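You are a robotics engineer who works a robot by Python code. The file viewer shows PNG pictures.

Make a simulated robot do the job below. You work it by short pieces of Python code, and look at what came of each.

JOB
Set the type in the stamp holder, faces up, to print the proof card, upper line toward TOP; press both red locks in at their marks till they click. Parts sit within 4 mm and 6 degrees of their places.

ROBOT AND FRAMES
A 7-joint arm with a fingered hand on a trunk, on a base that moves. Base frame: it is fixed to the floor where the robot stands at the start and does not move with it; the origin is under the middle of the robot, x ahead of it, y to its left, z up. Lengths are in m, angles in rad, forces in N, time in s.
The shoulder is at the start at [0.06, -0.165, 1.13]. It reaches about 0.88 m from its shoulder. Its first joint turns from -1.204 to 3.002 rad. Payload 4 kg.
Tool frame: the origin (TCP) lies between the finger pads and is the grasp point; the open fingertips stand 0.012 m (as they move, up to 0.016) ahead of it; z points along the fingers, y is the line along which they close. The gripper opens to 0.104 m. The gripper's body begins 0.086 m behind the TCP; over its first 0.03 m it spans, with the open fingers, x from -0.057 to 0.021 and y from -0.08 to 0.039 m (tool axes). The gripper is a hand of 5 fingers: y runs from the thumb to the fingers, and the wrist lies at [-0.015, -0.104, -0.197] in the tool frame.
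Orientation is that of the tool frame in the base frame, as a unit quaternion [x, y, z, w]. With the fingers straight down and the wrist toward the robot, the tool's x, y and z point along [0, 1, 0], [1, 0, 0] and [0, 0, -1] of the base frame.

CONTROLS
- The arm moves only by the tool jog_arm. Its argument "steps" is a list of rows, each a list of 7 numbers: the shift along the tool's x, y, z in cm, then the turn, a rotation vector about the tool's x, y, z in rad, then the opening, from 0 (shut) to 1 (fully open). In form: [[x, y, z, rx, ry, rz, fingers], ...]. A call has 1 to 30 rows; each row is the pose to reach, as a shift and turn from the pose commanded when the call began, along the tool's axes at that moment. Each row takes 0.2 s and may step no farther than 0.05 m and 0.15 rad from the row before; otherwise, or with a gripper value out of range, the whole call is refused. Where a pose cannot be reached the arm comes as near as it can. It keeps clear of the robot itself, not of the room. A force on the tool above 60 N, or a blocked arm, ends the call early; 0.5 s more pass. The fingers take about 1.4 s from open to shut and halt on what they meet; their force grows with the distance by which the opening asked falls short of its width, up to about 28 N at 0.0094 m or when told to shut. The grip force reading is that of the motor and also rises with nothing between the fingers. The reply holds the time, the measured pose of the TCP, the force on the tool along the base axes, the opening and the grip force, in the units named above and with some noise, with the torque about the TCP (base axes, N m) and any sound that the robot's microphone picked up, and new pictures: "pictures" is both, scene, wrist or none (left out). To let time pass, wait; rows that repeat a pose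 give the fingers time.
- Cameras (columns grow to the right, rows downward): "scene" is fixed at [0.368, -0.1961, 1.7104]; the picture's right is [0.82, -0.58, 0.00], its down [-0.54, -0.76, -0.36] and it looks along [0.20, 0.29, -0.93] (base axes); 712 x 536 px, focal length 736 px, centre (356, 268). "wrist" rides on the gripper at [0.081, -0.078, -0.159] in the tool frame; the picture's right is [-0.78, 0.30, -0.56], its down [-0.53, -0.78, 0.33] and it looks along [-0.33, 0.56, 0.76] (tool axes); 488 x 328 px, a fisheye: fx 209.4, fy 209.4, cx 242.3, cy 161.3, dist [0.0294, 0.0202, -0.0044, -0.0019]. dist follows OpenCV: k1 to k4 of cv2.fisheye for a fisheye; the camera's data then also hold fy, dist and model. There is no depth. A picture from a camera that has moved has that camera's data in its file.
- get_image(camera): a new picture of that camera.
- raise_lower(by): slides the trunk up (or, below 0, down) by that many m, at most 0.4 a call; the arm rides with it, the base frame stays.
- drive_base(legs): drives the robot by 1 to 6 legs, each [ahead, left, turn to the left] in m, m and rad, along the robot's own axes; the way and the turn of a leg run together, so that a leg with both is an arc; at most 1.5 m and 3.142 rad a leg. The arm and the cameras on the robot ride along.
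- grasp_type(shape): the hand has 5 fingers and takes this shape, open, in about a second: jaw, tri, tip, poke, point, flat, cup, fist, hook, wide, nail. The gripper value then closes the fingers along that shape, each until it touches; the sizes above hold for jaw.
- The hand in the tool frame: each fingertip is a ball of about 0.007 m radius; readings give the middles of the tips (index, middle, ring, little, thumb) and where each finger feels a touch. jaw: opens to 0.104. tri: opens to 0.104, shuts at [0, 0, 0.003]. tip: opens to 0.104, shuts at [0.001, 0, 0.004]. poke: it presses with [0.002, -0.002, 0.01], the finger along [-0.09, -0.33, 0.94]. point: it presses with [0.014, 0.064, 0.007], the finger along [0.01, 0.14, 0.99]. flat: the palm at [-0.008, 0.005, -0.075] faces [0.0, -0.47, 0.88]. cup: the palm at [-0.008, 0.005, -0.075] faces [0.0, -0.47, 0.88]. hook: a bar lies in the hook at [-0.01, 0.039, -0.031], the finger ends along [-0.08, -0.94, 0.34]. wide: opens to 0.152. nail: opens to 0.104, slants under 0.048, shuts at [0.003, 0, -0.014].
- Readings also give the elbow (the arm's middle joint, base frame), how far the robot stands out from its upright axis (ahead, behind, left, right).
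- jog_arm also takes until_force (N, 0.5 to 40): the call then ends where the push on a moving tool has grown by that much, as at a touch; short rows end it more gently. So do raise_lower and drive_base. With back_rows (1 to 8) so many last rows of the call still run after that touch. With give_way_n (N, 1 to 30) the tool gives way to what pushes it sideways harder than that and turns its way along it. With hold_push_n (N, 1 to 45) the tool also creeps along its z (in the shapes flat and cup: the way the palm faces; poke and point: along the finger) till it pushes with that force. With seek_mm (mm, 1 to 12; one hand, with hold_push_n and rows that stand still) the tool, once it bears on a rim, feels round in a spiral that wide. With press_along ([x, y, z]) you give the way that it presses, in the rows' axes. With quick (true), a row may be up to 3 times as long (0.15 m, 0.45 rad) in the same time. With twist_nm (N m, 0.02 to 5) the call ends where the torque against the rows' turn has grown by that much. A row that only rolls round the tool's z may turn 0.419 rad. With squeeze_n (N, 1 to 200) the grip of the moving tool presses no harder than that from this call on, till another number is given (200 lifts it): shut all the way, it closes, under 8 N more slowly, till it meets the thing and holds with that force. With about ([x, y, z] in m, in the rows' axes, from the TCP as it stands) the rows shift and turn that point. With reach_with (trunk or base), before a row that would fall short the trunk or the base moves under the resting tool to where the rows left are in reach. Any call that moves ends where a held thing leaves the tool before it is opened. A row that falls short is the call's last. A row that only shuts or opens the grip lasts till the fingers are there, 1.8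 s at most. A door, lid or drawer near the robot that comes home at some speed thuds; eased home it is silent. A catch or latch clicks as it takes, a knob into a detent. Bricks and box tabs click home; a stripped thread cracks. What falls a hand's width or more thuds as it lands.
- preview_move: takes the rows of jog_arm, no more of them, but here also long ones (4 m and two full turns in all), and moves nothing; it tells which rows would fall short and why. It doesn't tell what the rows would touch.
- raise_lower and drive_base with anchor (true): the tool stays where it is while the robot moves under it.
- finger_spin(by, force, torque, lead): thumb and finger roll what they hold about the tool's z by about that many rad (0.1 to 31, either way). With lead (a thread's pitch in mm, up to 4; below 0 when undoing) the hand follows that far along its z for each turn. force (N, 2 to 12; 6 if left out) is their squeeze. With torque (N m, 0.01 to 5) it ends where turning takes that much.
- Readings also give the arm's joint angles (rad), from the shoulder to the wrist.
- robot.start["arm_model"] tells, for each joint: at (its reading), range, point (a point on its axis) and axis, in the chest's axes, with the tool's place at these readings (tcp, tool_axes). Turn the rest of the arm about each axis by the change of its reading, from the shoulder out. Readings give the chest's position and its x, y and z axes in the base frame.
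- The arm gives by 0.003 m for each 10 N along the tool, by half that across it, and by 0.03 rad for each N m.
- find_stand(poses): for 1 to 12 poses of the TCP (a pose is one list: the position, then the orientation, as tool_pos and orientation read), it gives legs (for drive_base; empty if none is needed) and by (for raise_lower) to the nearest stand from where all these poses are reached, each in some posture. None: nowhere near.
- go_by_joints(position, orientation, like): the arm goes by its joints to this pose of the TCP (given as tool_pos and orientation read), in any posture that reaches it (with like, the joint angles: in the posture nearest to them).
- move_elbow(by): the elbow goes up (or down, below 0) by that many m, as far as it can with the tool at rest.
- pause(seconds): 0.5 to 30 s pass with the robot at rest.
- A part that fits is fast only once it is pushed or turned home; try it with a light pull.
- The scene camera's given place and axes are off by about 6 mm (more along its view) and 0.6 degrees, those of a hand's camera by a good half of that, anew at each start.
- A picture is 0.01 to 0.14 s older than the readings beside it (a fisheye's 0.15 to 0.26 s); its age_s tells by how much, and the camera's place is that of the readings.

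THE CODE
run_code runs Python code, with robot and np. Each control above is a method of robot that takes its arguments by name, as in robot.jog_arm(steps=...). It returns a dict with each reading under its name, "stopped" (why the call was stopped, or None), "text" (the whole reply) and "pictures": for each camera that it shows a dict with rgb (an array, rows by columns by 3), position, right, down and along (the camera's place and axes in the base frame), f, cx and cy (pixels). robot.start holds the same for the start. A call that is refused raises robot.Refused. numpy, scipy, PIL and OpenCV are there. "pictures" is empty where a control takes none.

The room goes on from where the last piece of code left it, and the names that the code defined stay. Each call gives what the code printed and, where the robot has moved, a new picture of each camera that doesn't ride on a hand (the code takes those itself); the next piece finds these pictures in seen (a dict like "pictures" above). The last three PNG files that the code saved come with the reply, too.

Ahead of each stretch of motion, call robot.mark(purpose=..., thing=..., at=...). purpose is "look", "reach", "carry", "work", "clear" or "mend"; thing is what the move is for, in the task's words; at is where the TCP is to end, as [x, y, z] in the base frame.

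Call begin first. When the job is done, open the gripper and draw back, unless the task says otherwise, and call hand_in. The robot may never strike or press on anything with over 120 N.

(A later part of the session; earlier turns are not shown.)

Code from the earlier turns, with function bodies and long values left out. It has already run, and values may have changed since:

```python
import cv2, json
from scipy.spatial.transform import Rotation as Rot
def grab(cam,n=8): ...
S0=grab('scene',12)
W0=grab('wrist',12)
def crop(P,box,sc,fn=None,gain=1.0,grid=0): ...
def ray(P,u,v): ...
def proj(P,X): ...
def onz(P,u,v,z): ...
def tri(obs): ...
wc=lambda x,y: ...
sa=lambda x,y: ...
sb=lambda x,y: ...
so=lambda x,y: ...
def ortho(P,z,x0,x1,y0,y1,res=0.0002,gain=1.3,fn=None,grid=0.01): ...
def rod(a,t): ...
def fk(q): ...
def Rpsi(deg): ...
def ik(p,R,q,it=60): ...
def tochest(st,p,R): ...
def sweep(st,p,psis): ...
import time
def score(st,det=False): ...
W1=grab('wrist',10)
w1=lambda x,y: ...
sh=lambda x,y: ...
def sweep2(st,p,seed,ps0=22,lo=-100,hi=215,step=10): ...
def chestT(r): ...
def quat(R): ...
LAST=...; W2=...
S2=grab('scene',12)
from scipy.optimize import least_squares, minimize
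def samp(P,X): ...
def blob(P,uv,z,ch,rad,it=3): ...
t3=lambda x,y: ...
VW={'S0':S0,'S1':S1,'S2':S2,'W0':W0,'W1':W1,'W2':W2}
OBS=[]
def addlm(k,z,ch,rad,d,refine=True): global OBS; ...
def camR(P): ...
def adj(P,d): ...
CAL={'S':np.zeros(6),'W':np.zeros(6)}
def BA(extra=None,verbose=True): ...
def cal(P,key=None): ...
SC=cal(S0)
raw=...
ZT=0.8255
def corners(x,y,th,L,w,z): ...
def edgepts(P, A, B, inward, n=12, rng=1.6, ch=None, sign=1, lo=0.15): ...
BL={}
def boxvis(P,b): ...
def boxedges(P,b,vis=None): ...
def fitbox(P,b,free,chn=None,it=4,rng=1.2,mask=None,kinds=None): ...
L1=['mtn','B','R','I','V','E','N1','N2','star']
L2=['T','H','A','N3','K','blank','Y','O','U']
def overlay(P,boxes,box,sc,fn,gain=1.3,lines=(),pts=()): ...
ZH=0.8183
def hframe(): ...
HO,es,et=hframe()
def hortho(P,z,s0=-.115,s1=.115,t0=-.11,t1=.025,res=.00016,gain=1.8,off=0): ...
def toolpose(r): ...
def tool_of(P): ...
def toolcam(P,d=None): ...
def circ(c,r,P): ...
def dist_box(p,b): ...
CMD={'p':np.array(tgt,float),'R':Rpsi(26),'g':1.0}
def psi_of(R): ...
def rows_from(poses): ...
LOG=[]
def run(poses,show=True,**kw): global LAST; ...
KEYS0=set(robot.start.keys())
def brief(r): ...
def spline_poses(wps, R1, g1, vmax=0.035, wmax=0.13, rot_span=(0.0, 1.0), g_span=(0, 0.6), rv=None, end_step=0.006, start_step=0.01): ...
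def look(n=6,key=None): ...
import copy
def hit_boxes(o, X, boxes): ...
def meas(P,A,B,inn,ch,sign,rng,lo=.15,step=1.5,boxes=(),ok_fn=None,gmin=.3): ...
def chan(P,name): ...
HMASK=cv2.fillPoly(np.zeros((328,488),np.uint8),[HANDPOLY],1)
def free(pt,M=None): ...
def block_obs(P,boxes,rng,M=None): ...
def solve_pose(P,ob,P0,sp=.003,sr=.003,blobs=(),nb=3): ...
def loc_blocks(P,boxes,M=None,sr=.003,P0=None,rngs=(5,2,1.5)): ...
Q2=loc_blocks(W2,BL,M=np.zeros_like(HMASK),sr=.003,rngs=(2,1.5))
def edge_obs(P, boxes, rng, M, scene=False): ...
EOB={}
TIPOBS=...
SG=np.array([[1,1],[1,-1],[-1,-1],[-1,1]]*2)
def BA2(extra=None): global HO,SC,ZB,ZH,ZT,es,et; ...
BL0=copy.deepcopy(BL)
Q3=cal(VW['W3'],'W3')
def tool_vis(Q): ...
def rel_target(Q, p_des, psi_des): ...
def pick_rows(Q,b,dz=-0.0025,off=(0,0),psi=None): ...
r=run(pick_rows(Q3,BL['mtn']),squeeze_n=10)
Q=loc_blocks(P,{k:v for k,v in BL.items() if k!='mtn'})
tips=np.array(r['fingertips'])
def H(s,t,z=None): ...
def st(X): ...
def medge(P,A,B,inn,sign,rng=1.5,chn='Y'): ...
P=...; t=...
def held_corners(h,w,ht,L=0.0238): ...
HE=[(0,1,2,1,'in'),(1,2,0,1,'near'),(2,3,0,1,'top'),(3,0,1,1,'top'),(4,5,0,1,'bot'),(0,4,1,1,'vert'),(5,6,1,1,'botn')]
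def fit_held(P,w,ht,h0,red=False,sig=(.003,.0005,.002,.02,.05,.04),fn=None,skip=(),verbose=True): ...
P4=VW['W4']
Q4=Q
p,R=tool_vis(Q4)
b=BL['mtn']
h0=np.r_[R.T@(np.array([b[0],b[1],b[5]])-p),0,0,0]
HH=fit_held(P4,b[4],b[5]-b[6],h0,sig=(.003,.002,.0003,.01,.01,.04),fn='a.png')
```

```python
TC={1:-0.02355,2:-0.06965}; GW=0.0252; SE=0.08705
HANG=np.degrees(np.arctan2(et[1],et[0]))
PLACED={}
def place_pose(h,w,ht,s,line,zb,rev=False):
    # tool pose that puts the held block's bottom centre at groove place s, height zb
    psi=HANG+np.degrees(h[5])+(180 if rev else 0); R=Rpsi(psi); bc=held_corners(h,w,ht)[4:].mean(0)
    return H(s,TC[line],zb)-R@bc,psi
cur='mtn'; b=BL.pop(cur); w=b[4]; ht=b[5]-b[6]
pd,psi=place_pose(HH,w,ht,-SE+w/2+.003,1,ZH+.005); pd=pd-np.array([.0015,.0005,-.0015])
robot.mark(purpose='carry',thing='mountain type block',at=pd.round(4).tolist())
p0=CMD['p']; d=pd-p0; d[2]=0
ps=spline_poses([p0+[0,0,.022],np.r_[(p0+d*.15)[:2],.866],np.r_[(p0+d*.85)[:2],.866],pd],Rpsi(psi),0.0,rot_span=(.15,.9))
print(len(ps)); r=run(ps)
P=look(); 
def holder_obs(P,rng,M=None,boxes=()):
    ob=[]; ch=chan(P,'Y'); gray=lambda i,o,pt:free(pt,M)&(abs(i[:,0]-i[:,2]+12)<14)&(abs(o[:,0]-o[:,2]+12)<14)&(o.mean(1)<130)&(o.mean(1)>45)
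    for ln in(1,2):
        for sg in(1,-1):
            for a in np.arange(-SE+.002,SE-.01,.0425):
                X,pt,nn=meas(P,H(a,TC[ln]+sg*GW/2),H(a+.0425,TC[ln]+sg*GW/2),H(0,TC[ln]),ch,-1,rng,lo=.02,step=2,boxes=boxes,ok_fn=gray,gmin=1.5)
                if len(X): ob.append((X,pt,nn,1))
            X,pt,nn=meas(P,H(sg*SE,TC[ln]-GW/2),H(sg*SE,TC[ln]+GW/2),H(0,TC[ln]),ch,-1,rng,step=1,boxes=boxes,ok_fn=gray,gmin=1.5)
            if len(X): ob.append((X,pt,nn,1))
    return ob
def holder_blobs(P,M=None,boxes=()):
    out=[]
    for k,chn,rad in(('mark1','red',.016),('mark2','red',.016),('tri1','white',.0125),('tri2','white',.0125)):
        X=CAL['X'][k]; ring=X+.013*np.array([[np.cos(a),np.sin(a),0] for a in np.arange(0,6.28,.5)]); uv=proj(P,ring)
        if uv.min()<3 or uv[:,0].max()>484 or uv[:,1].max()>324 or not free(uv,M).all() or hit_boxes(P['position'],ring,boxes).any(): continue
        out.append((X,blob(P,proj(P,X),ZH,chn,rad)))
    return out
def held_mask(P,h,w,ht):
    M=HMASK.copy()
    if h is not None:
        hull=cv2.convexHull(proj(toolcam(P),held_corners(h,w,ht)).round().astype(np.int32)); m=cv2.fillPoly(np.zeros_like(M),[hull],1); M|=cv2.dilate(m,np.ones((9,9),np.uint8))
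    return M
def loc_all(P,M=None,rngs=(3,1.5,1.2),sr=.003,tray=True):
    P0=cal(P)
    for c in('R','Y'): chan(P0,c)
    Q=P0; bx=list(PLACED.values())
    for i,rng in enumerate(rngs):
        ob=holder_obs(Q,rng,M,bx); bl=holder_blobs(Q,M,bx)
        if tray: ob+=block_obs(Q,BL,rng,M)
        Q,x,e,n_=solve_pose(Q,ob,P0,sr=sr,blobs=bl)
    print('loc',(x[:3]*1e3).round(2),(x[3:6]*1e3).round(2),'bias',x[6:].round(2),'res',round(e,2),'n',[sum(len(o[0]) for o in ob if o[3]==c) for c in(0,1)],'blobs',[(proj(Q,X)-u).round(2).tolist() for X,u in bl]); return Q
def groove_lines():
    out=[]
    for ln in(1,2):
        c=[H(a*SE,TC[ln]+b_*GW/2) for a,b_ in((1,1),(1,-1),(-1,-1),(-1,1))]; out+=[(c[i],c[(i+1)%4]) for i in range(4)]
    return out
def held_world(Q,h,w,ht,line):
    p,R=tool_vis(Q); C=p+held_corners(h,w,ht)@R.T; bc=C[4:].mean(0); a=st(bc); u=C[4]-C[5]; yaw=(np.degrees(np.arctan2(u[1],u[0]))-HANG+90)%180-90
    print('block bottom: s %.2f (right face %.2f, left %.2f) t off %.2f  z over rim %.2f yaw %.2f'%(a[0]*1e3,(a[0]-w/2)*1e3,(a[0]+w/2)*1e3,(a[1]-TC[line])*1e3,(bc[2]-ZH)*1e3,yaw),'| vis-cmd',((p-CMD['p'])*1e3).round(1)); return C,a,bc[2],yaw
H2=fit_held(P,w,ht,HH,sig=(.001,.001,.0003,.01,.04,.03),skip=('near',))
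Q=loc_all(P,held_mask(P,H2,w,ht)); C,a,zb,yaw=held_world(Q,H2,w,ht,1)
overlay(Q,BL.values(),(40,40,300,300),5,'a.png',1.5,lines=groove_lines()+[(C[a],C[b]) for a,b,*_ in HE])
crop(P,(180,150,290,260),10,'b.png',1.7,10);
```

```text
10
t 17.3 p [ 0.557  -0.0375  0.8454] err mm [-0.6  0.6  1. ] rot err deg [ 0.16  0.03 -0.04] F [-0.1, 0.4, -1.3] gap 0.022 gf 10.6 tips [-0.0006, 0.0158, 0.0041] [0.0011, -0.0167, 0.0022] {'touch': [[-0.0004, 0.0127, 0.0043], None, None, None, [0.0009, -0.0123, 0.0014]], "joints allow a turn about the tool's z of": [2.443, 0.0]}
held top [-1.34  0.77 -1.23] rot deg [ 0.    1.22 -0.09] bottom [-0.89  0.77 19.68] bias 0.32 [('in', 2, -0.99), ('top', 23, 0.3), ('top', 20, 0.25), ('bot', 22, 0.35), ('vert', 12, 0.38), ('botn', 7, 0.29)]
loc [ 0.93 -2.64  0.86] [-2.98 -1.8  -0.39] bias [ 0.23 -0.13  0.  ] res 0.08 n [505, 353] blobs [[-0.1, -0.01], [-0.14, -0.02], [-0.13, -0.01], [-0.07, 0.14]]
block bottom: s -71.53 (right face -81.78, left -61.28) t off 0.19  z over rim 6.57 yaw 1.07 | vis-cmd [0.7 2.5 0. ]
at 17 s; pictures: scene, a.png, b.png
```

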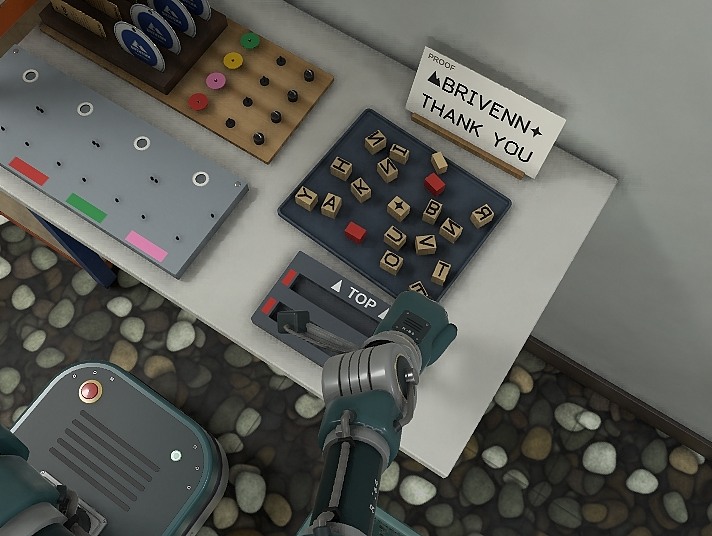

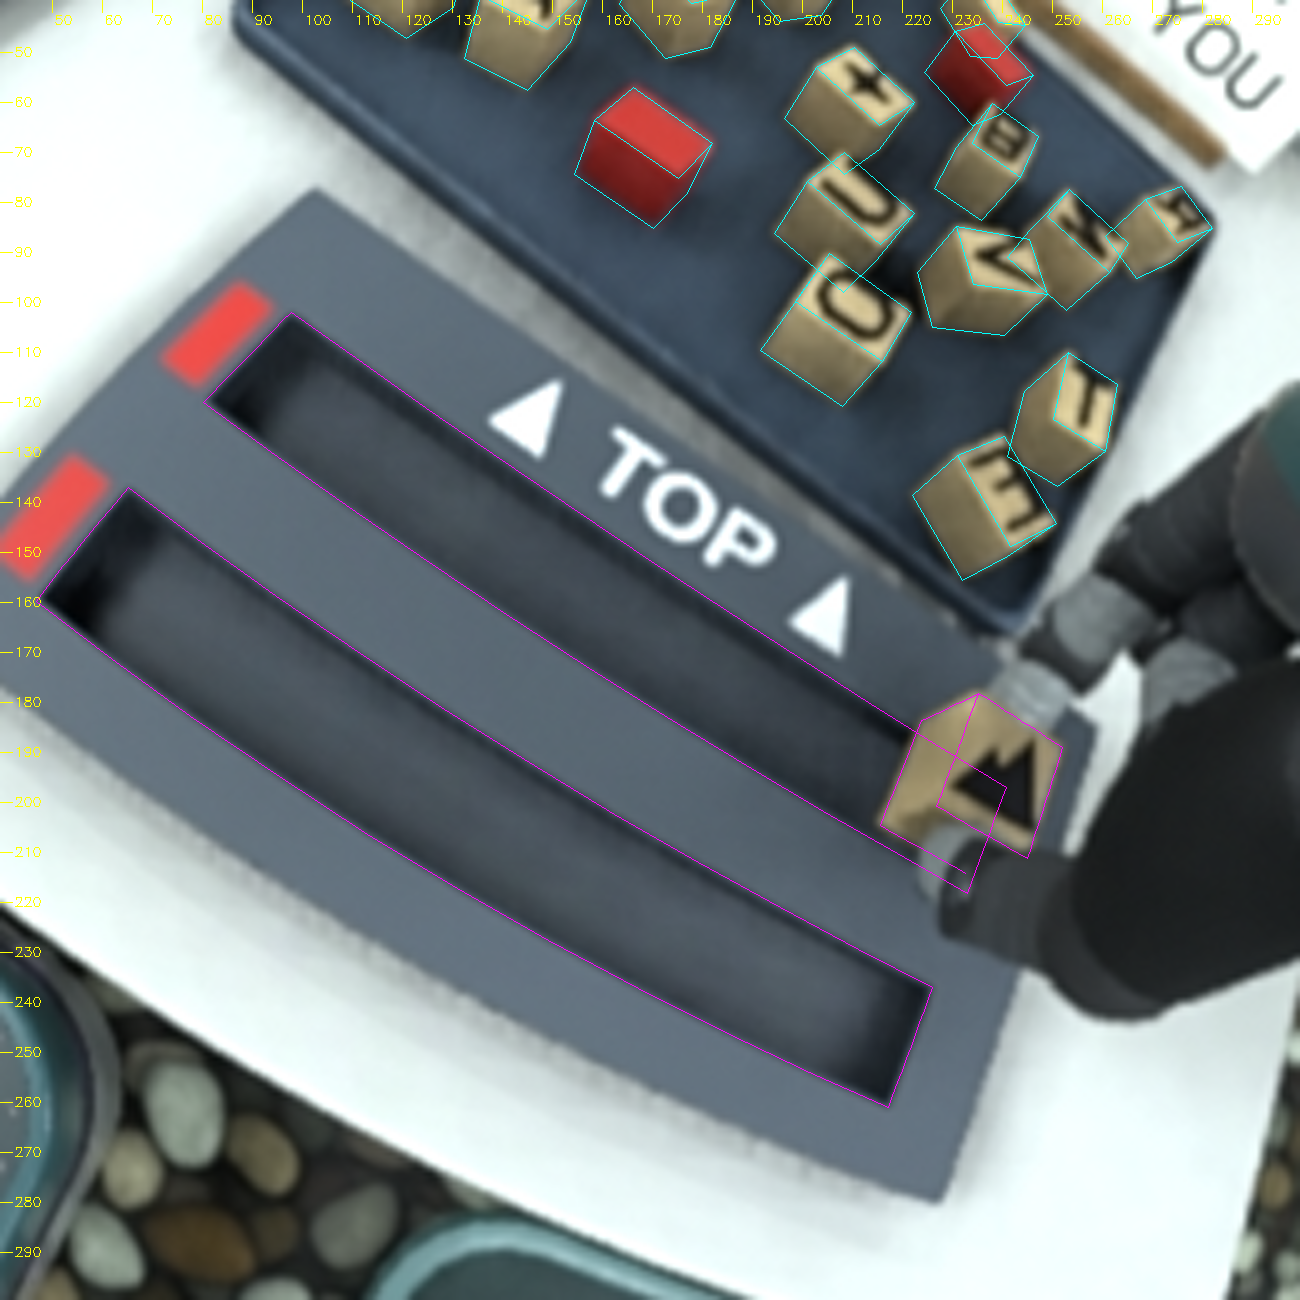

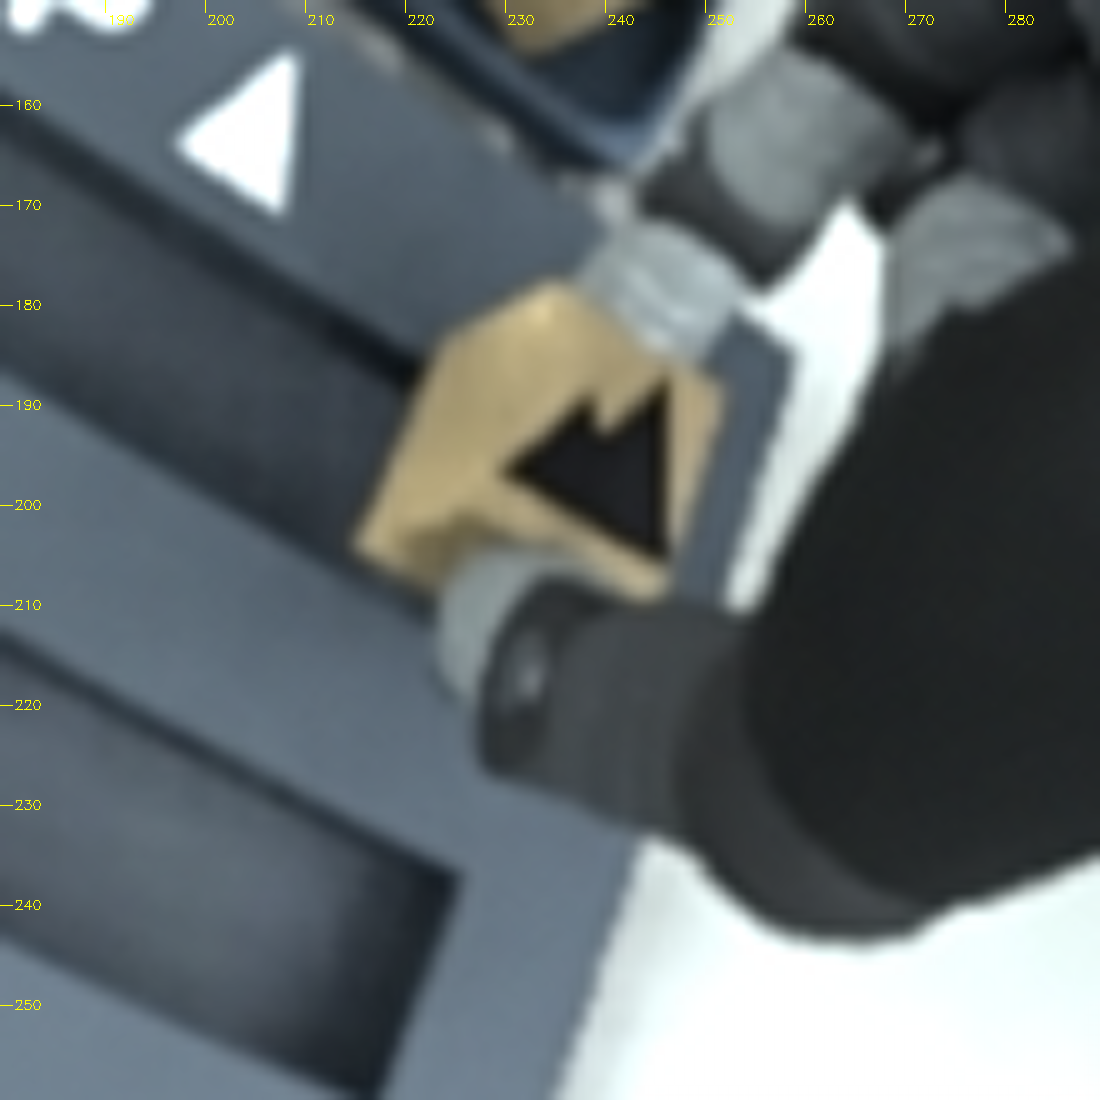

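```python
print(LAST['joint angles'])
def insert_rows(a,zb,yaw,w,line,s_face,depth=.007,gap=.0025,over=.0005,kyaw=.7):
    # from hover: line up, sink to depth with a small gap, then slide the right face to s_face-over
    p0=CMD['p']; R1=Rot.from_euler('z',-np.radians(yaw*kyaw)).as_matrix()@CMD['R']; g=CMD['g']
    dt=TC[line]-a[1]; ds1=s_face+gap+w/2-a[0]; ds2=s_face-over+w/2-a[0]; hz=zb-ZH; up=np.array([0,0,1.])
    f=lambda ds,z:(p0+dt*et+ds*es+up*(z-hz),R1,g)
    return [f(ds1,min(hz,.002)),f(ds1,0),f(ds1,-.0025),f(ds1,-depth),f((ds1+ds2)/2,-depth),f(ds2,-depth)]
robot.mark(purpose='carry',thing='mountain type block',at=H(-SE+w/2,TC[1],ZH+.0127).round(4).tolist())
r=run(insert_rows(a,zb,yaw,w,1,-SE),until_force=3)
P=look(); H3=fit_held(P,w,ht,H2,sig=(.001,.001,.0003,.01,.04,.03),skip=('near','bot','botn','in'))
Q=loc_all(P,held_mask(P,H3,w,ht)); C,a,zb,yaw=held_world(Q,H3,w,ht,1)
overlay(Q,[],(180,150,290,260),10,'a.png',1.7,lines=groove_lines()+[(C[a],C[b]) for a,b,*_ in HE])
```

```text
[0.667, 1.698, -1.272, 2.03, 0.836, -0.429, 0.796]
STOPPED stopped in row 4: the force on the tool changed by as much as was asked; the commanded pose now lies on the row's line, as far along as the tool got
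t 18.7 p [ 0.558  -0.0409  0.8381] err mm [0. 0. 0.] rot err deg [0. 0. 0.] F [-0.1, -0.6, -1.0] gap 0.0206 gf 9.4 tips [-0.0006, 0.0158, 0.0041] [-0.0003, -0.0169, 0.0025] {'touch': [[0.0009, 0.0123, 0.0029], None, None, None, [-0.0003, -0.0116, 0.0032]], "joints allow a turn about the tool's z of": [2.443, 0.0], 'stopped in row 4': "the force on the tool changed by as much as was asked; the commanded pose now lies on the row's line, as far along as the tool got"}
held top [-1.82  0.95 -1.28] rot deg [ 0.35 -1.34 -2.08] bottom [-2.31  0.83 19.64] bias 0.61 [('top', 23, 0.6), ('top', 20, 0.62), ('vert', 12, 0.62)]
loc [-0.21 -0.3   1.46] [-4.21 -1.34  0.71] bias [ 0.24 -0.1   0.  ] res 0.1 n [493, 362] blobs [[-0.09, -0.06], [-0.15, -0.02], [-0.22, 0.09], [-0.11, 0.13]]
block bottom: s -77.41 (right face -87.66, left -67.16) t off -1.33  z over rim -1.46 yaw 2.30 | vis-cmd [ 0.6  0.7 -1.7]
at 19 s; pictures: scene, a.png
```

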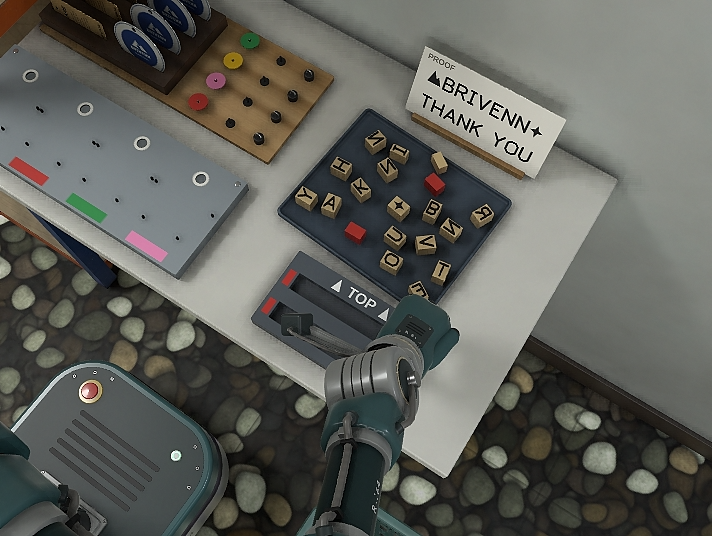

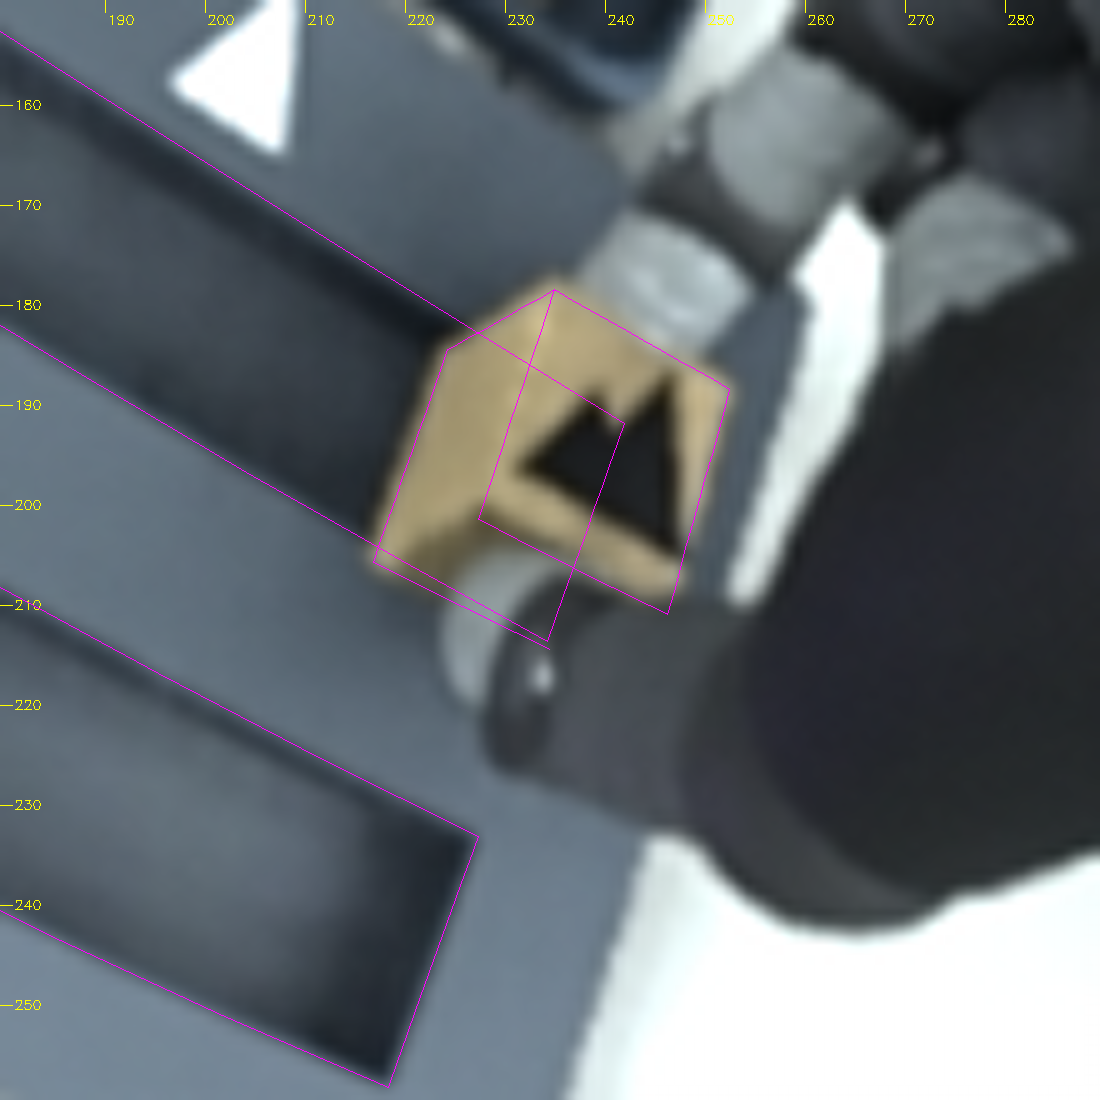

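```python
print(LOG[-1])
for i in range(3):
    g=robot.get_image(camera='wrist'); print(g['text'],g['taken'],g['pictures']['wrist']['position'],g['pictures']['wrist']['age_s'])
P=look(); Q=loc_all(P,held_mask(P,H3,w,ht)); print(tool_vis(Q)[0],psi_of(tool_vis(Q)[1]),tool_vis(Q)[1][:,2])
for k in('W3','W4','W5','W6','W7'):
    P_=VW[k]; Q_=loc_all(P_,held_mask(P_,H3,w,ht)) if k in('W5','W6','W7') else loc_blocks(P_,BL)
    rd=P_['read']; cp,cR=chestT(rd); pf,Rf,_,_=fk(np.array(rd['joint angles']))
    pv,Rv=tool_vis(Q_); print(k,'vis',pv,Rv[:,2],'read',rd['tool_pos'],'cam',tool_of(P_)[0],tool_of(P_)[1][:,2],'fk',cp+cR@pf,'chest',cp)
```

```text
time: 18.7
tool_pos: [0.558, -0.0409, 0.8381]
orientation: [0.557, 0.83, 0.0, -0.003]
wrist_force: [-0.1, -0.6, -1.0]
ft_torque: [-0.01, 0.03, 0.0]
finger_gap: 0.0206
gripper_force: 9.4
shape: tip
fingertips: [[-0.0006, 0.0158, 0.0041], [-0.0079, -0.002, -0.0577], [-0.0254, -0.0053, -0.0664], [-0.0371, -0.0045, -0.0708], [-0.0003, -0.0169, 0.0025]]
touch: [[0.0009, 0.0123, 0.0029], -, -, -, [-0.0003, -0.0116, 0.0032]]
joint angles: [0.661, 1.688, -1.281, 2.011, 0.815, -0.421, 0.819]
elbow: [0.2614, -0.2583, 1.2197]
joints allow a turn about the tool's z of: [2.443, 0.0]
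trunk travel left (down, up): [-0.695, 0.215]
robot x, y, heading: [0.0375, 0.197, 0.356]
stands out: [0.449, 0.24, 0.24, 0.572]
chest position: [0.0386, 0.1924, 1.2009]
chest axes: [[0.9365, 0.3508, -0.0009], [-0.3508, 0.9365, 0.0041], [0.0023, -0.0035, 1.0]]
stopped in row 4: the force on the tool changed by as much as was asked; the commanded pose now lies on the row's line, as far along as the tool got
taken  [0.4558 0.0047 0.9968] 0.169
taken  [0.4558 0.0047 0.9968] 0.169
taken  [0.4558 0.0047 0.9968] 0.169
loc [-0.24 -0.3   1.46] [-4.16 -1.22  0.65] bias [ 0.23 -0.1   0.  ] res 0.1 n [490, 362] blobs [[-0.09, -0.06], [-0.15, -0.02], [-0.21, 0.09], [-0.1, 0.13]]
[ 0.5586 -0.0402  0.8364] 22.329034161299226 [-0.0064  0.0023 -1.    ]
loc [-0.32  0.18 -0.41] [0.23 2.99 0.78] bias [0.25 0.   0.  ] res 0.07 810
W3 vis [0.7526 0.0819 0.8487] [ 0.0011 -0.0005 -1.    ] read [0.7519, 0.0803, 0.8496] cam [0.7527 0.0821 0.8483] [-0.0016 -0.     -1.    ] fk [0.7492 0.0836 0.8515] chest [0.0401 0.1947 1.1996]
loc [ 0.97 -1.05  2.31] [-0.08 -0.11  1.3 ] bias [0.25 0.   0.  ] res 0.06 851
W4 vis [0.7503 0.0852 0.8263] [-0.0011  0.0003 -1.    ] read [0.7492, 0.084, 0.8274] cam [0.7478 0.0848 0.8272] [-0.0009 -0.0005 -1.    ] fk [0.747  0.0864 0.8293] chest [0.0402 0.1947 1.1996]
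loc [ 0.93 -2.64  0.86] [-2.98 -1.8  -0.39] bias [ 0.23 -0.13  0.  ] res 0.08 n [506, 354] blobs [[-0.1, -0.01], [-0.14, -0.02], [-0.13, -0.01], [-0.07, 0.14]]
W5 vis [ 0.5583 -0.0355  0.8445] [-0.0018  0.0025 -1.    ] read [0.557, -0.0375, 0.8454] cam [ 0.5564 -0.0368  0.844 ] [ 0.0015  0.0035 -1.    ] fk [ 0.5547 -0.0355  0.8479] chest [0.0386 0.1924 1.201 ]
loc [-0.21 -0.3   1.46] [-4.21 -1.34  0.71] bias [ 0.24 -0.1   0.  ] res 0.1 n [493, 362] blobs [[-0.09, -0.06], [-0.15, -0.02], [-0.22, 0.09], [-0.11, 0.13]]
W6 vis [ 0.5586 -0.0402  0.8364] [-0.0066  0.0024 -1.    ] read [0.558, -0.0409, 0.8381] cam [ 0.5582 -0.04    0.8378] [-0.003   0.0036 -1.    ] fk [ 0.5565 -0.0398  0.841 ] chest [0.0386 0.1924 1.2009]
loc [-0.24 -0.3   1.46] [-4.16 -1.22  0.65] bias [ 0.23 -0.1   0.  ] res 0.1 n [490, 362] blobs [[-0.09, -0.06], [-0.15, -0.02], [-0.21, 0.09], [-0.1, 0.13]]
W7 vis [ 0.5586 -0.0402  0.8364] [-0.0064  0.0023 -1.    ] read [0.558, -0.0409, 0.8381] cam [ 0.5582 -0.04    0.8378] [-0.003   0.0036 -1.    ] fk [ 0.5565 -0.0398  0.841 ] chest [0.0386 0.1924 1.2009]
at 19 s; pictures: none, as the robot has not moved
```

```python
import re
def run(poses,show=True,**kw):
    global LAST
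    prev=(CMD['p'].copy(),CMD['R'].copy(),CMD['g']); off=np.array(LAST['tool_pos'])-CMD['p']
    r=robot.jog_arm(steps=np.round(rows_from(poses),6).tolist(),**kw); LAST=r; LOG.append(r['text'])
    CMD['p'],CMD['R'],CMD['g']=np.array(poses[-1][0],float),poses[-1][1],poses[-1][2]
    if r['stopped']:
        print('STOPPED',r['stopped']); m=re.search(r'row (\d+)',r['stopped'])
        if m:
            k=int(m.group(1)); al=[prev]+list(poses); pm=np.array(r['tool_pos'])-off*.5; best=None
            for j in range(max(1,k-1),k+1):
                A,B=np.array(al[j-1][0]),np.array(al[j][0]); d=B-A; u=np.clip((pm-A)@d/max(d@d,1e-12),0,1); X=A+d*u
                if best is None or np.linalg.norm(X-pm)<best[0]: best=(np.linalg.norm(X-pm),X,al[j][1],al[j][2])
            CMD['p'],CMD['R'],CMD['g']=best[1:]
    if show: brief(r)
    return r
def brief(r):
    p,R=toolpose(r); tc=r.get('touch')
    print('t',r['time'],'p',p,'err',((p-CMD['p'])*1e3).round(1),'rot',np.degrees(Rot.from_matrix(R@CMD['R'].T).as_rotvec()).round(2),'F',r.get('mean force',r['wrist_force']),'gap',r['finger_gap'],'gf',r['gripper_force'],'touch',tc and [t for t in tc if t],'q',r['joint angles'],{k:v for k,v in r.items() if k not in KEYS0 and k not in('touch','mean force') and not k.startswith(('joints allow','stopped in'))})
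# the commanded pose after the stop: on the vertical part of the last rows
pc=pd+(-.00019)*et+(-.00277)*es; pc[2]=0.8381-0.0005
CMD['p']=pc; CMD['R']=Rpsi(psi-0.75)
robot.mark(purpose='mend',thing='mountain type block',at=(pc+[0,0,.003]).round(4).tolist())
R1=Rpsi(psi-0.75-1.3); p1=pc+[0,0,.0035]+.0017*et+.002*es
r=run([(pc+[0,0,.003],CMD['R'],0),(p1,R1,0),(p1,R1,0),(p1,R1,0)])
P=look(); H3=fit_held(P,w,ht,H2,sig=(.001,.001,.0005,.02,.04,.03),skip=('near','in'))
Q=loc_all(P,held_mask(P,H3,w,ht)); C,a,zb,yaw=held_world(Q,H3,w,ht,1); print(tool_vis(Q)[0],tool_vis(Q)[1][:,2],st(tool_vis(Q)[0]),psi_of(tool_vis(Q)[1]))
overlay(Q,[],(180,150,290,260),10,'a.png',1.7,lines=groove_lines()+[(C[a],C[b]) for a,b,*_ in HE])
```

```text
t 19.6 p [ 0.5594 -0.0378  0.8417] err [0.1 0.4 0.6] rot [-0.04 -0.25 -0.15] F [0.16, -0.5, 0.34] gap 0.0206 gf 9.6 touch [[-0.0001, 0.0125, 0.0026], [0.0004, -0.0119, 0.003]] q [0.675, 1.688, -1.283, 2.032, 0.768, -0.457, 0.885] {}
held top [-1.86  1.34 -1.37] rot deg [ 2.86 -0.3  -1.04] bottom [-1.97  0.3  19.53] bias 0.5 [('top', 22, 0.51), ('top', 20, 0.5), ('bot', 22, 0.51), ('vert', 13, 0.49), ('botn', 7, 0.39)]
loc [-0.86 -0.36  1.15] [-2.88 -1.31  1.45] bias [ 0.23 -0.13  0.  ] res 0.07 n [510, 360] blobs [[-0.09, -0.03], [-0.15, 0.0], [-0.18, -0.01], [-0.07, 0.11]]
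block bottom: s -74.26 (right face -84.51, left -64.01) t off -0.15  z over rim 2.99 yaw -0.22 | vis-cmd [-0.2  1.3 -0.4]
[ 0.559  -0.0369  0.8407] [-0.0015 -0.     -1.    ] [-0.0723 -0.0239] 20.840551147658548
at 20 s; pictures: scene, a.png
```

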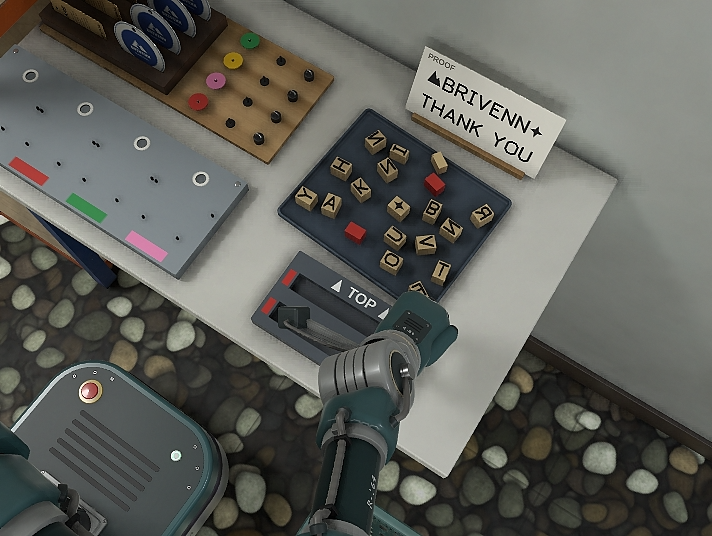

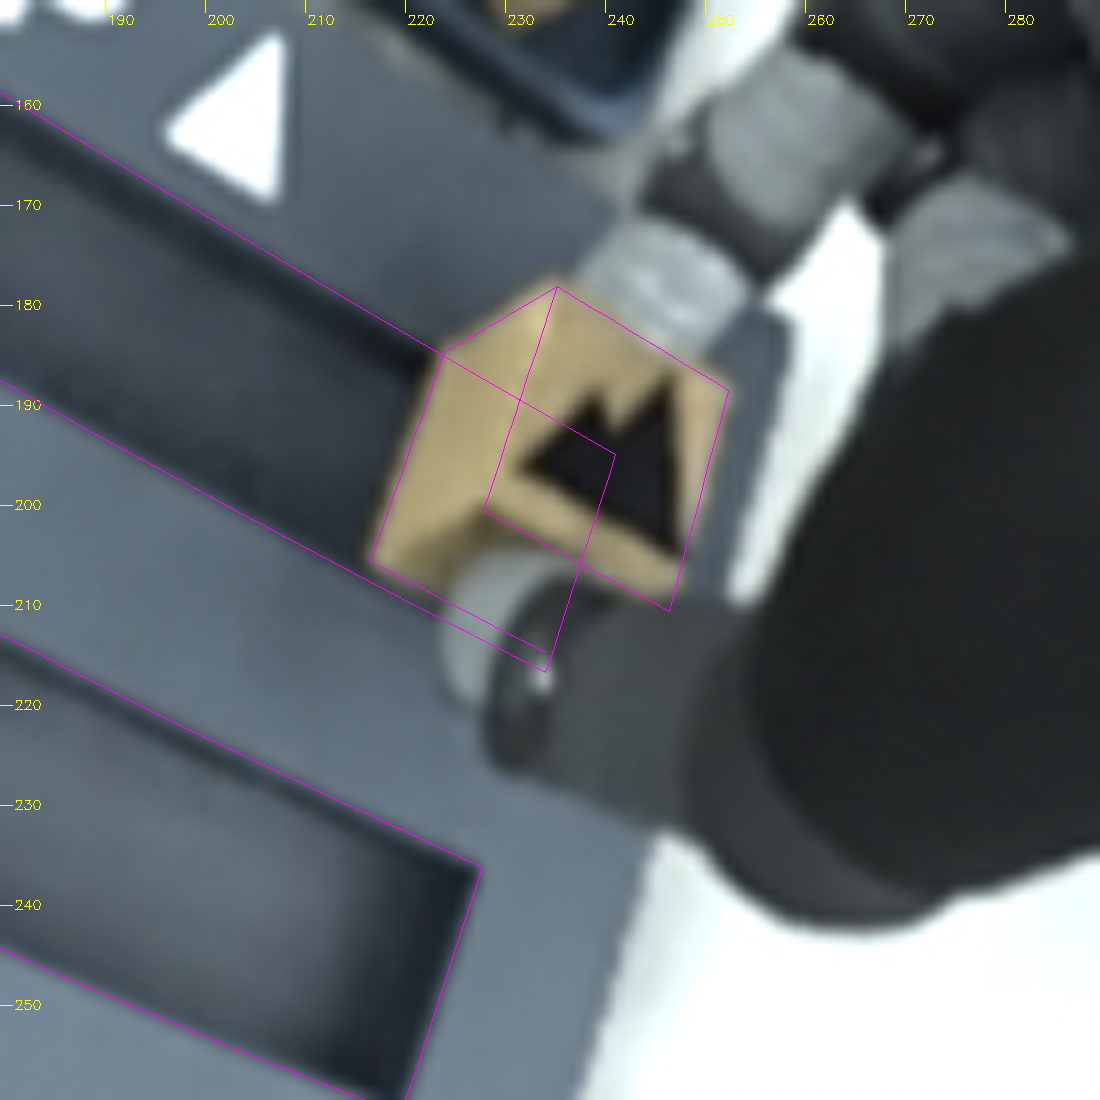

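```python
robot.mark(purpose='carry',thing='mountain type block',at=H(-SE+w/2,TC[1],ZH+.0127).round(4).tolist())
ps=insert_rows(a-[0,.00015],zb,0,w,1,-SE,depth=.0065)[1:]
r=run(ps+[ps[-1]],until_force=3)
P=look(); H4=fit_held(P,w,ht,H3,sig=(.001,.001,.0005,.02,.04,.03),skip=('near','bot','botn','in'))
Q=loc_all(P,held_mask(P,H4,w,ht)); C,a,zb,yaw=held_world(Q,H4,w,ht,1); print(tool_vis(Q)[0],tool_vis(Q)[1][:,2],st(tool_vis(Q)[0]),psi_of(tool_vis(Q)[1]))
overlay(Q,[],(180,150,290,260),10,'a.png',1.7,lines=groove_lines()+[(C[a],C[b]) for a,b,*_ in HE])
```

```text
t 21.1 p [ 0.5609 -0.0406  0.8319] err [0.2 0.3 0.3] rot [ 0.12 -0.22 -0.06] F [1.4, 1.7, -0.7] gap 0.0206 gf 10.7 touch [[-0.0002, 0.0117, 0.0034], [-0.0003, -0.0121, 0.0033]] q [0.667, 1.674, -1.299, 2.011, 0.735, -0.436, 0.906] {}
held top [-1.81  1.43 -1.41] rot deg [ 2.61  0.72 -1.68] bottom [-1.56  0.47 19.49] bias 0.73 [('top', 20, 0.71), ('top', 19, 0.74), ('vert', 13, 0.76)]
loc [-0.17 -0.2   0.43] [-3.98 -1.98 -0.68] bias [ 0.23 -0.12  0.  ] res 0.08 n [487, 371] blobs [[-0.09, -0.04], [-0.17, 0.01], [-0.19, 0.04], [-0.09, -0.03]]
block bottom: s -76.58 (right face -86.83, left -66.33) t off 0.57  z over rim -6.21 yaw 0.51 | vis-cmd [-0.1  1.7 -0.1]
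[ 0.5605 -0.0392  0.8315] [ 0.0004 -0.     -1.    ] [-0.075  -0.0234] 20.92031051666243
at 21 s; pictures: scene, a.png
```

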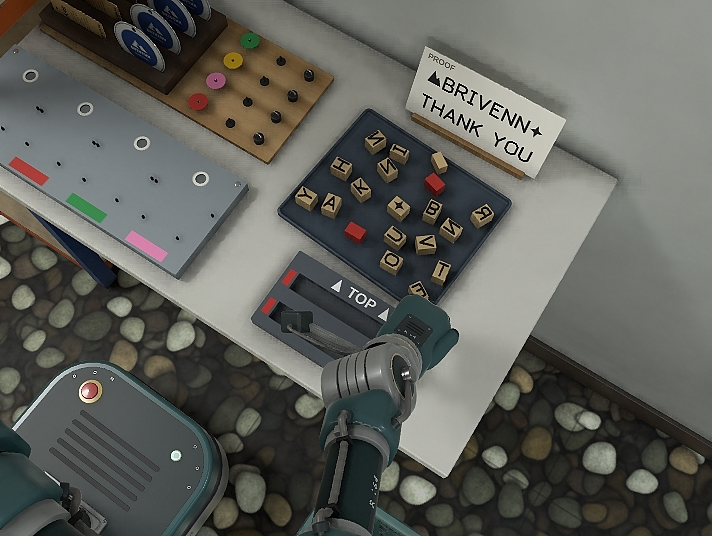

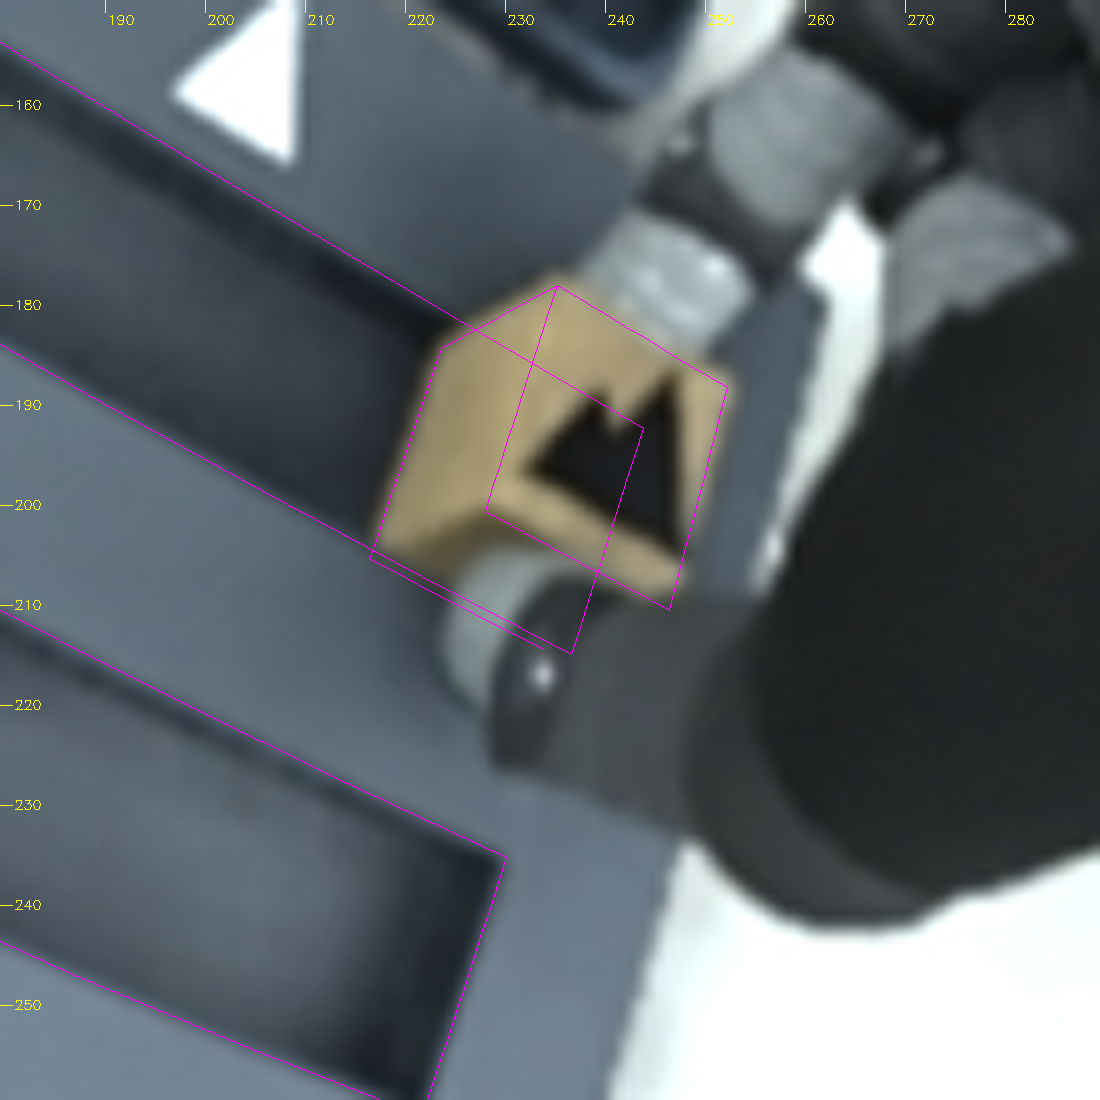

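```python
FLOOR=ZH-0.012
def set_placed(k,s,line):
    b=BL0[k].copy(); X=H(s,TC[line]); PLACED[k]=np.array([X[0],X[1],HANG,b[3],b[4],FLOOR+b[5]-b[6],FLOOR])
OFFS=[(np.array([.75,.083]),32,np.array([1.5,.5,-1.5])*1e-3),(np.array([.56,-.04]),22,np.array([-.1,1.4,-.3])*1e-3)]
def off_at(p,psi):
    d=np.array([np.sum((o[0]-np.array(p[:2]))**2)/.05**2+((o[1]-psi)/30)**2 for o in OFFS]); w_=1/(d+.1)**2; w_*=np.linspace(.5,1,len(w_)); return (np.array([o[2] for o in OFFS])*w_[:,None]).sum(0)/w_.sum()
def note_off(Q):
    p,R=tool_vis(Q); OFFS.append((p[:2],psi_of(CMD['R'])%360 if psi_of(CMD['R'])<-100 else psi_of(CMD['R']),p-CMD['p']))
def psi_cmd():
    a=psi_of(CMD['R']); return a+360 if a<-100 else a
def release_and_go(k,nxt,gap=.031,psi=None,zc=.858,rot_span=(.12,.88),dry=False):
    b=BL[nxt]; psi=b[2] if psi is None else psi; g=gap/.104; p0=CMD['p'].copy(); R0=CMD['R']
    hov=np.array([b[0],b[1],ZT+.0205]); hov=hov-off_at(hov,psi); d=hov-p0; g0=CMD['g']; CMD['g']=g
    ps=spline_poses([p0+[0,0,.014],np.r_[(p0+d*.15)[:2],zc],np.r_[(p0+d*.85)[:2],zc],hov],Rpsi(psi),g,rot_span=rot_span,rv=np.array([0,0,np.radians(psi-psi_cmd())]),start_step=.006,end_step=.003)
    CMD['g']=g0; ps=[(p0,R0,g)]+ps+[ps[-1]]
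    pv=robot.preview_move(steps=rows_from(ps[-30:]))['text'].split('\nfingertips')[0]; print(len(ps),pv)
    if dry or not pv.startswith('every row'): return None
    robot.mark(purpose='clear',thing=NAME[k],at=(p0+[0,0,.014]).round(4).tolist())
    run(ps[:1],show=False)
    robot.mark(purpose='reach',thing=NAME[nxt],at=[round(b[0],4),round(b[1],4),round(b[5]-.0025,4)])
    r=run(ps[1:])
    return check_hover(nxt)
def check_hover(nxt):
    P=look(); Q=loc_all(P,rngs=(4,1.5,1.2)); note_off(Q); p,R=tool_vis(Q); b=BL[nxt]
    print('tool',p,round(psi_of(R),2),'block in tool',(R.T@(np.array([b[0],b[1],b[5]])-p)*1e3).round(1),'vis-cmd',((p-CMD['p'])*1e3).round(1))
    tips=np.array(LAST['fingertips'])
    overlay(Q,list(BL.values())+list(PLACED.values()),(60,80,300,320),4,'a.png',1.5,lines=sum([circ(p+R@t,.007,Q) for t in tips[[0,4]]],[]))
    return Q
NAME={k:k[0]+' type block' for k in BL0}; NAME.update(mtn='mountain type block',star='star type block',blank='blank space block',L1='red lock',L2='red lock')
set_placed('mtn',-SE+BL0['mtn'][4]/2,1); FACE={1:-SE+BL0['mtn'][4],2:-SE}
Q=release_and_go('mtn','B',gap=.0305)
```

```text
11 every row is in reach
t 25.0 p [0.7058 0.0867 0.8502] err [0.7 0.2 0.7] rot [-0.29  0.18  0.17] F [0.4, -0.5, -0.6] gap 0.031 gf 0.0 touch None q [0.892, 1.143, -1.117, 1.588, 1.056, -0.796, 0.4] {}
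loc [ 1.54 -1.18  1.93] [-1.25 -4.64  0.09] bias [0.28 0.   0.  ] res 0.09 n [781, 0] blobs []
tool [0.7054 0.0877 0.8481] 27.61 block in tool [-1.2  0.8 20.6] vis-cmd [ 0.3  1.2 -1.4]
at 25 s; pictures: scene, a.png
```

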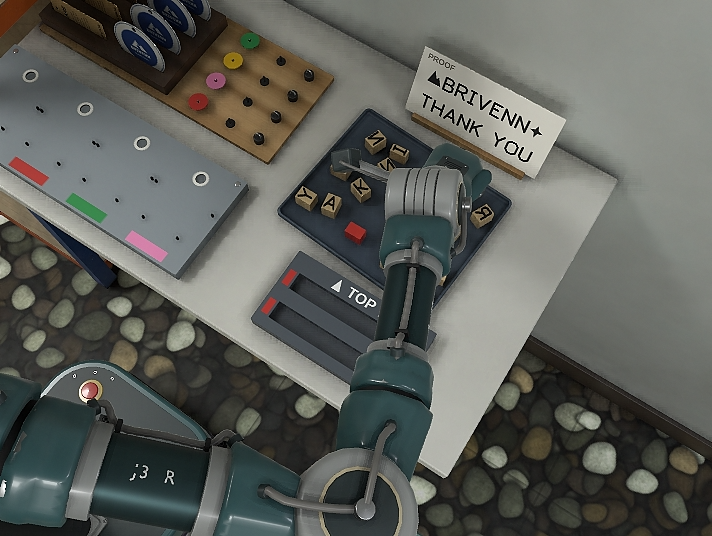

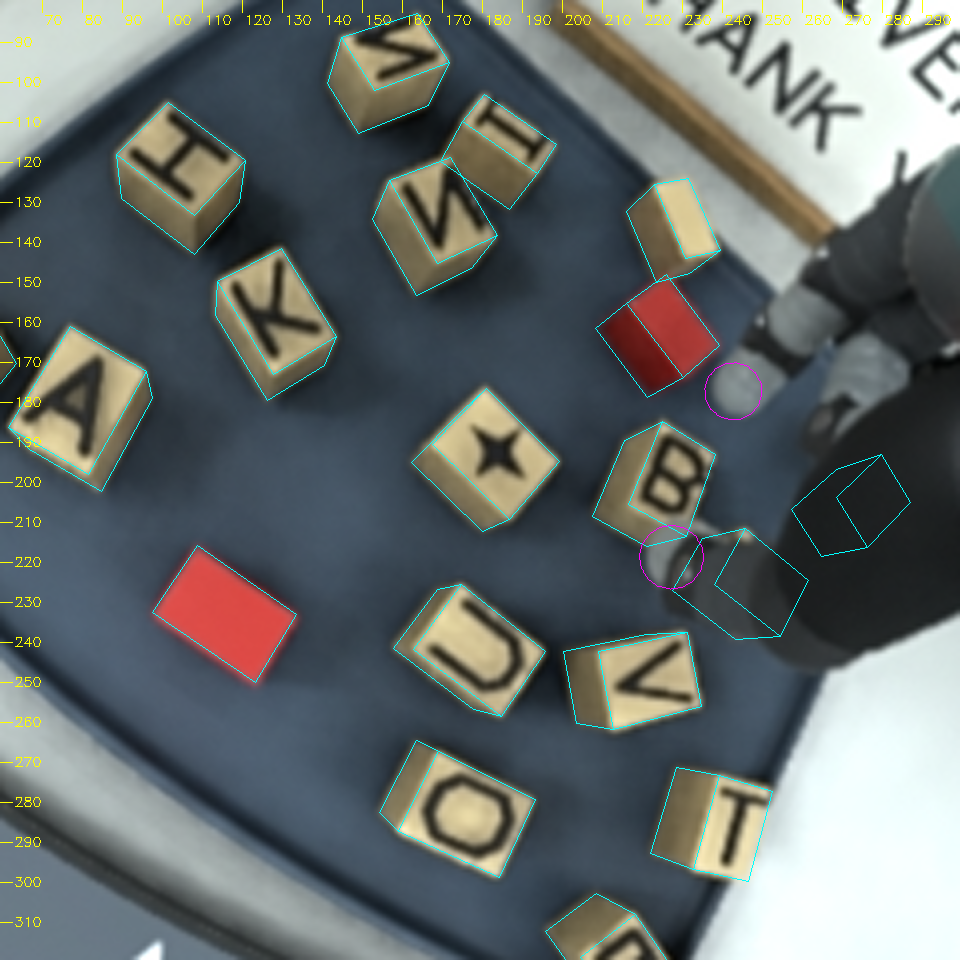

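```python
def pick(k,Q,dz=-0.002,off=(0,0),psi=None,squeeze=12):
    global HH,cur,w,ht
    b=BL[k]; psi=b[2] if psi is None else psi; Rr=Rpsi(psi)
    des=np.array([b[0],b[1],b[5]+dz])+Rr[:,0]*off[0]+Rr[:,1]*(off[1]-.0005)
    p1,R1=rel_target(Q,des,psi); p0=CMD['p']; g=CMD['g']; print('corr',((p1-p0)*1e3).round(1),round((psi_of(R1)-psi_of(CMD['R'])+180)%360-180,2))
    ps=[(np.r_[p0[:2]+(p1-p0)[:2]*a,p0[2]+(p1-p0)[2]*c],R1,g) for a,c in((1,.2),(1,.55),(1,.88),(1,1))]+[(p1,R1,0.0)]
    robot.mark(purpose='reach',thing=NAME[k],at=des.round(4).tolist())
    r=run(ps,squeeze_n=squeeze)
    cur=k; w=b[4]; ht=b[5]-b[6]; BL.pop(k)
    P=look(); h0=np.array([-off[0],.0006,dz,0,0,0]); Q=loc_all(P,held_mask(P,h0,w,ht)); note_off(Q); p,R=tool_vis(Q)
    h0[:3]=R.T@(np.array([b[0],b[1],b[5]])-p); print('expected',(h0[:3]*1e3).round(2)); h0[1]=.0006
    HH=fit_held(P,w,ht,h0,red=k[0]=='L',sig=(.002,.001,.0002,.02,.02,.04),skip=('near',),fn='b.png')
    return Q
def carry(line,s,rev=False,hover=.004,zc=.865,rot_span=(.12,.88),dry=False):
    global H2
    pd,psi=place_pose(HH,w,ht,s,line,ZH+hover,rev); pd=pd-off_at(pd,psi); p0=CMD['p'].copy(); d=pd-p0
    ps=spline_poses([p0+[0,0,.022],np.r_[(p0+d*.15)[:2],zc],np.r_[(p0+d*.88)[:2],zc],pd+[0,0,.006],pd],Rpsi(psi),0.0,rot_span=rot_span,rv=np.array([0,0,np.radians(psi-psi_cmd())]),start_step=.008,end_step=.002,wmax=.14)
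    ps=ps+[ps[-1]]
    pv=robot.preview_move(steps=rows_from(ps[:30]))['text'].split('\nfingertips')[0]; print(len(ps),pv)
    if dry or not pv.startswith('every row'): return None
    robot.mark(purpose='carry',thing=NAME[cur],at=H(s,TC[line],ZH+.0125).round(4).tolist())
    r=run(ps[:30])
    if len(ps)>30: r=run(ps[30:])
    return check_held(line,first=True)
def check_held(line,first=False,inside=False,fn='a.png'):
    global H2,POS
    P=look(); h0=HH if first else H2
    H2=fit_held(P,w,ht,h0,red=cur[0]=='L',sig=(.001,.001,.0002,.02,.03,.03),skip=('near','in')+(('bot','botn') if inside else ()))
    Q=loc_all(P,held_mask(P,H2,w,ht)); C,a,zb,yaw=held_world(Q,H2,w,ht,line); POS=(a,zb,yaw)
    if first: note_off(Q)
    overlay(Q,PLACED.values(),(180,150,290,260),8,fn,1.6,lines=groove_lines()+[(C[a],C[b]) for a,b,*_ in HE])
    return Q
Q=pick('B',Q,off=(-.0005,0))
carry(1,FACE[1]+w/2+.005,rev=True,hover=.005,dry=True)
```

```text
corr [  0.9  -1.4 -22.6] -0.2
t 27.4 p [0.7057 0.0852 0.8281] err [-0.3  0.1  1.2] rot [-0.29  0.18  0.37] F [0.0, -0.1, -0.3] gap 0.0201 gf 12.4 touch [[0.0013, 0.0106, 0.0044], [-0.0001, -0.0136, 0.0033]] q [0.86, 1.124, -1.124, 1.553, 1.038, -0.75, 0.396] {}
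loc [ 0.53 -1.24  0.22] [-2.7  -1.98  2.67] bias [0.3 0.  0. ] res 0.1 n [787, 0] blobs []
expected [ 0.84  0.54 -0.62]
held top [ 1.   -0.73 -0.62] rot deg [-2.34 -1.86  0.04] bottom [ 0.32  0.12 20.27] bias 0.6 [('in', 22, 0.1), ('top', 24, 0.7), ('top', 14, 0.55), ('bot', 22, 0.6), ('vert', 11, 0.51), ('botn', 5, 0.29)]
27 every row is in reach
at 27 s; pictures: scene, b.png
```

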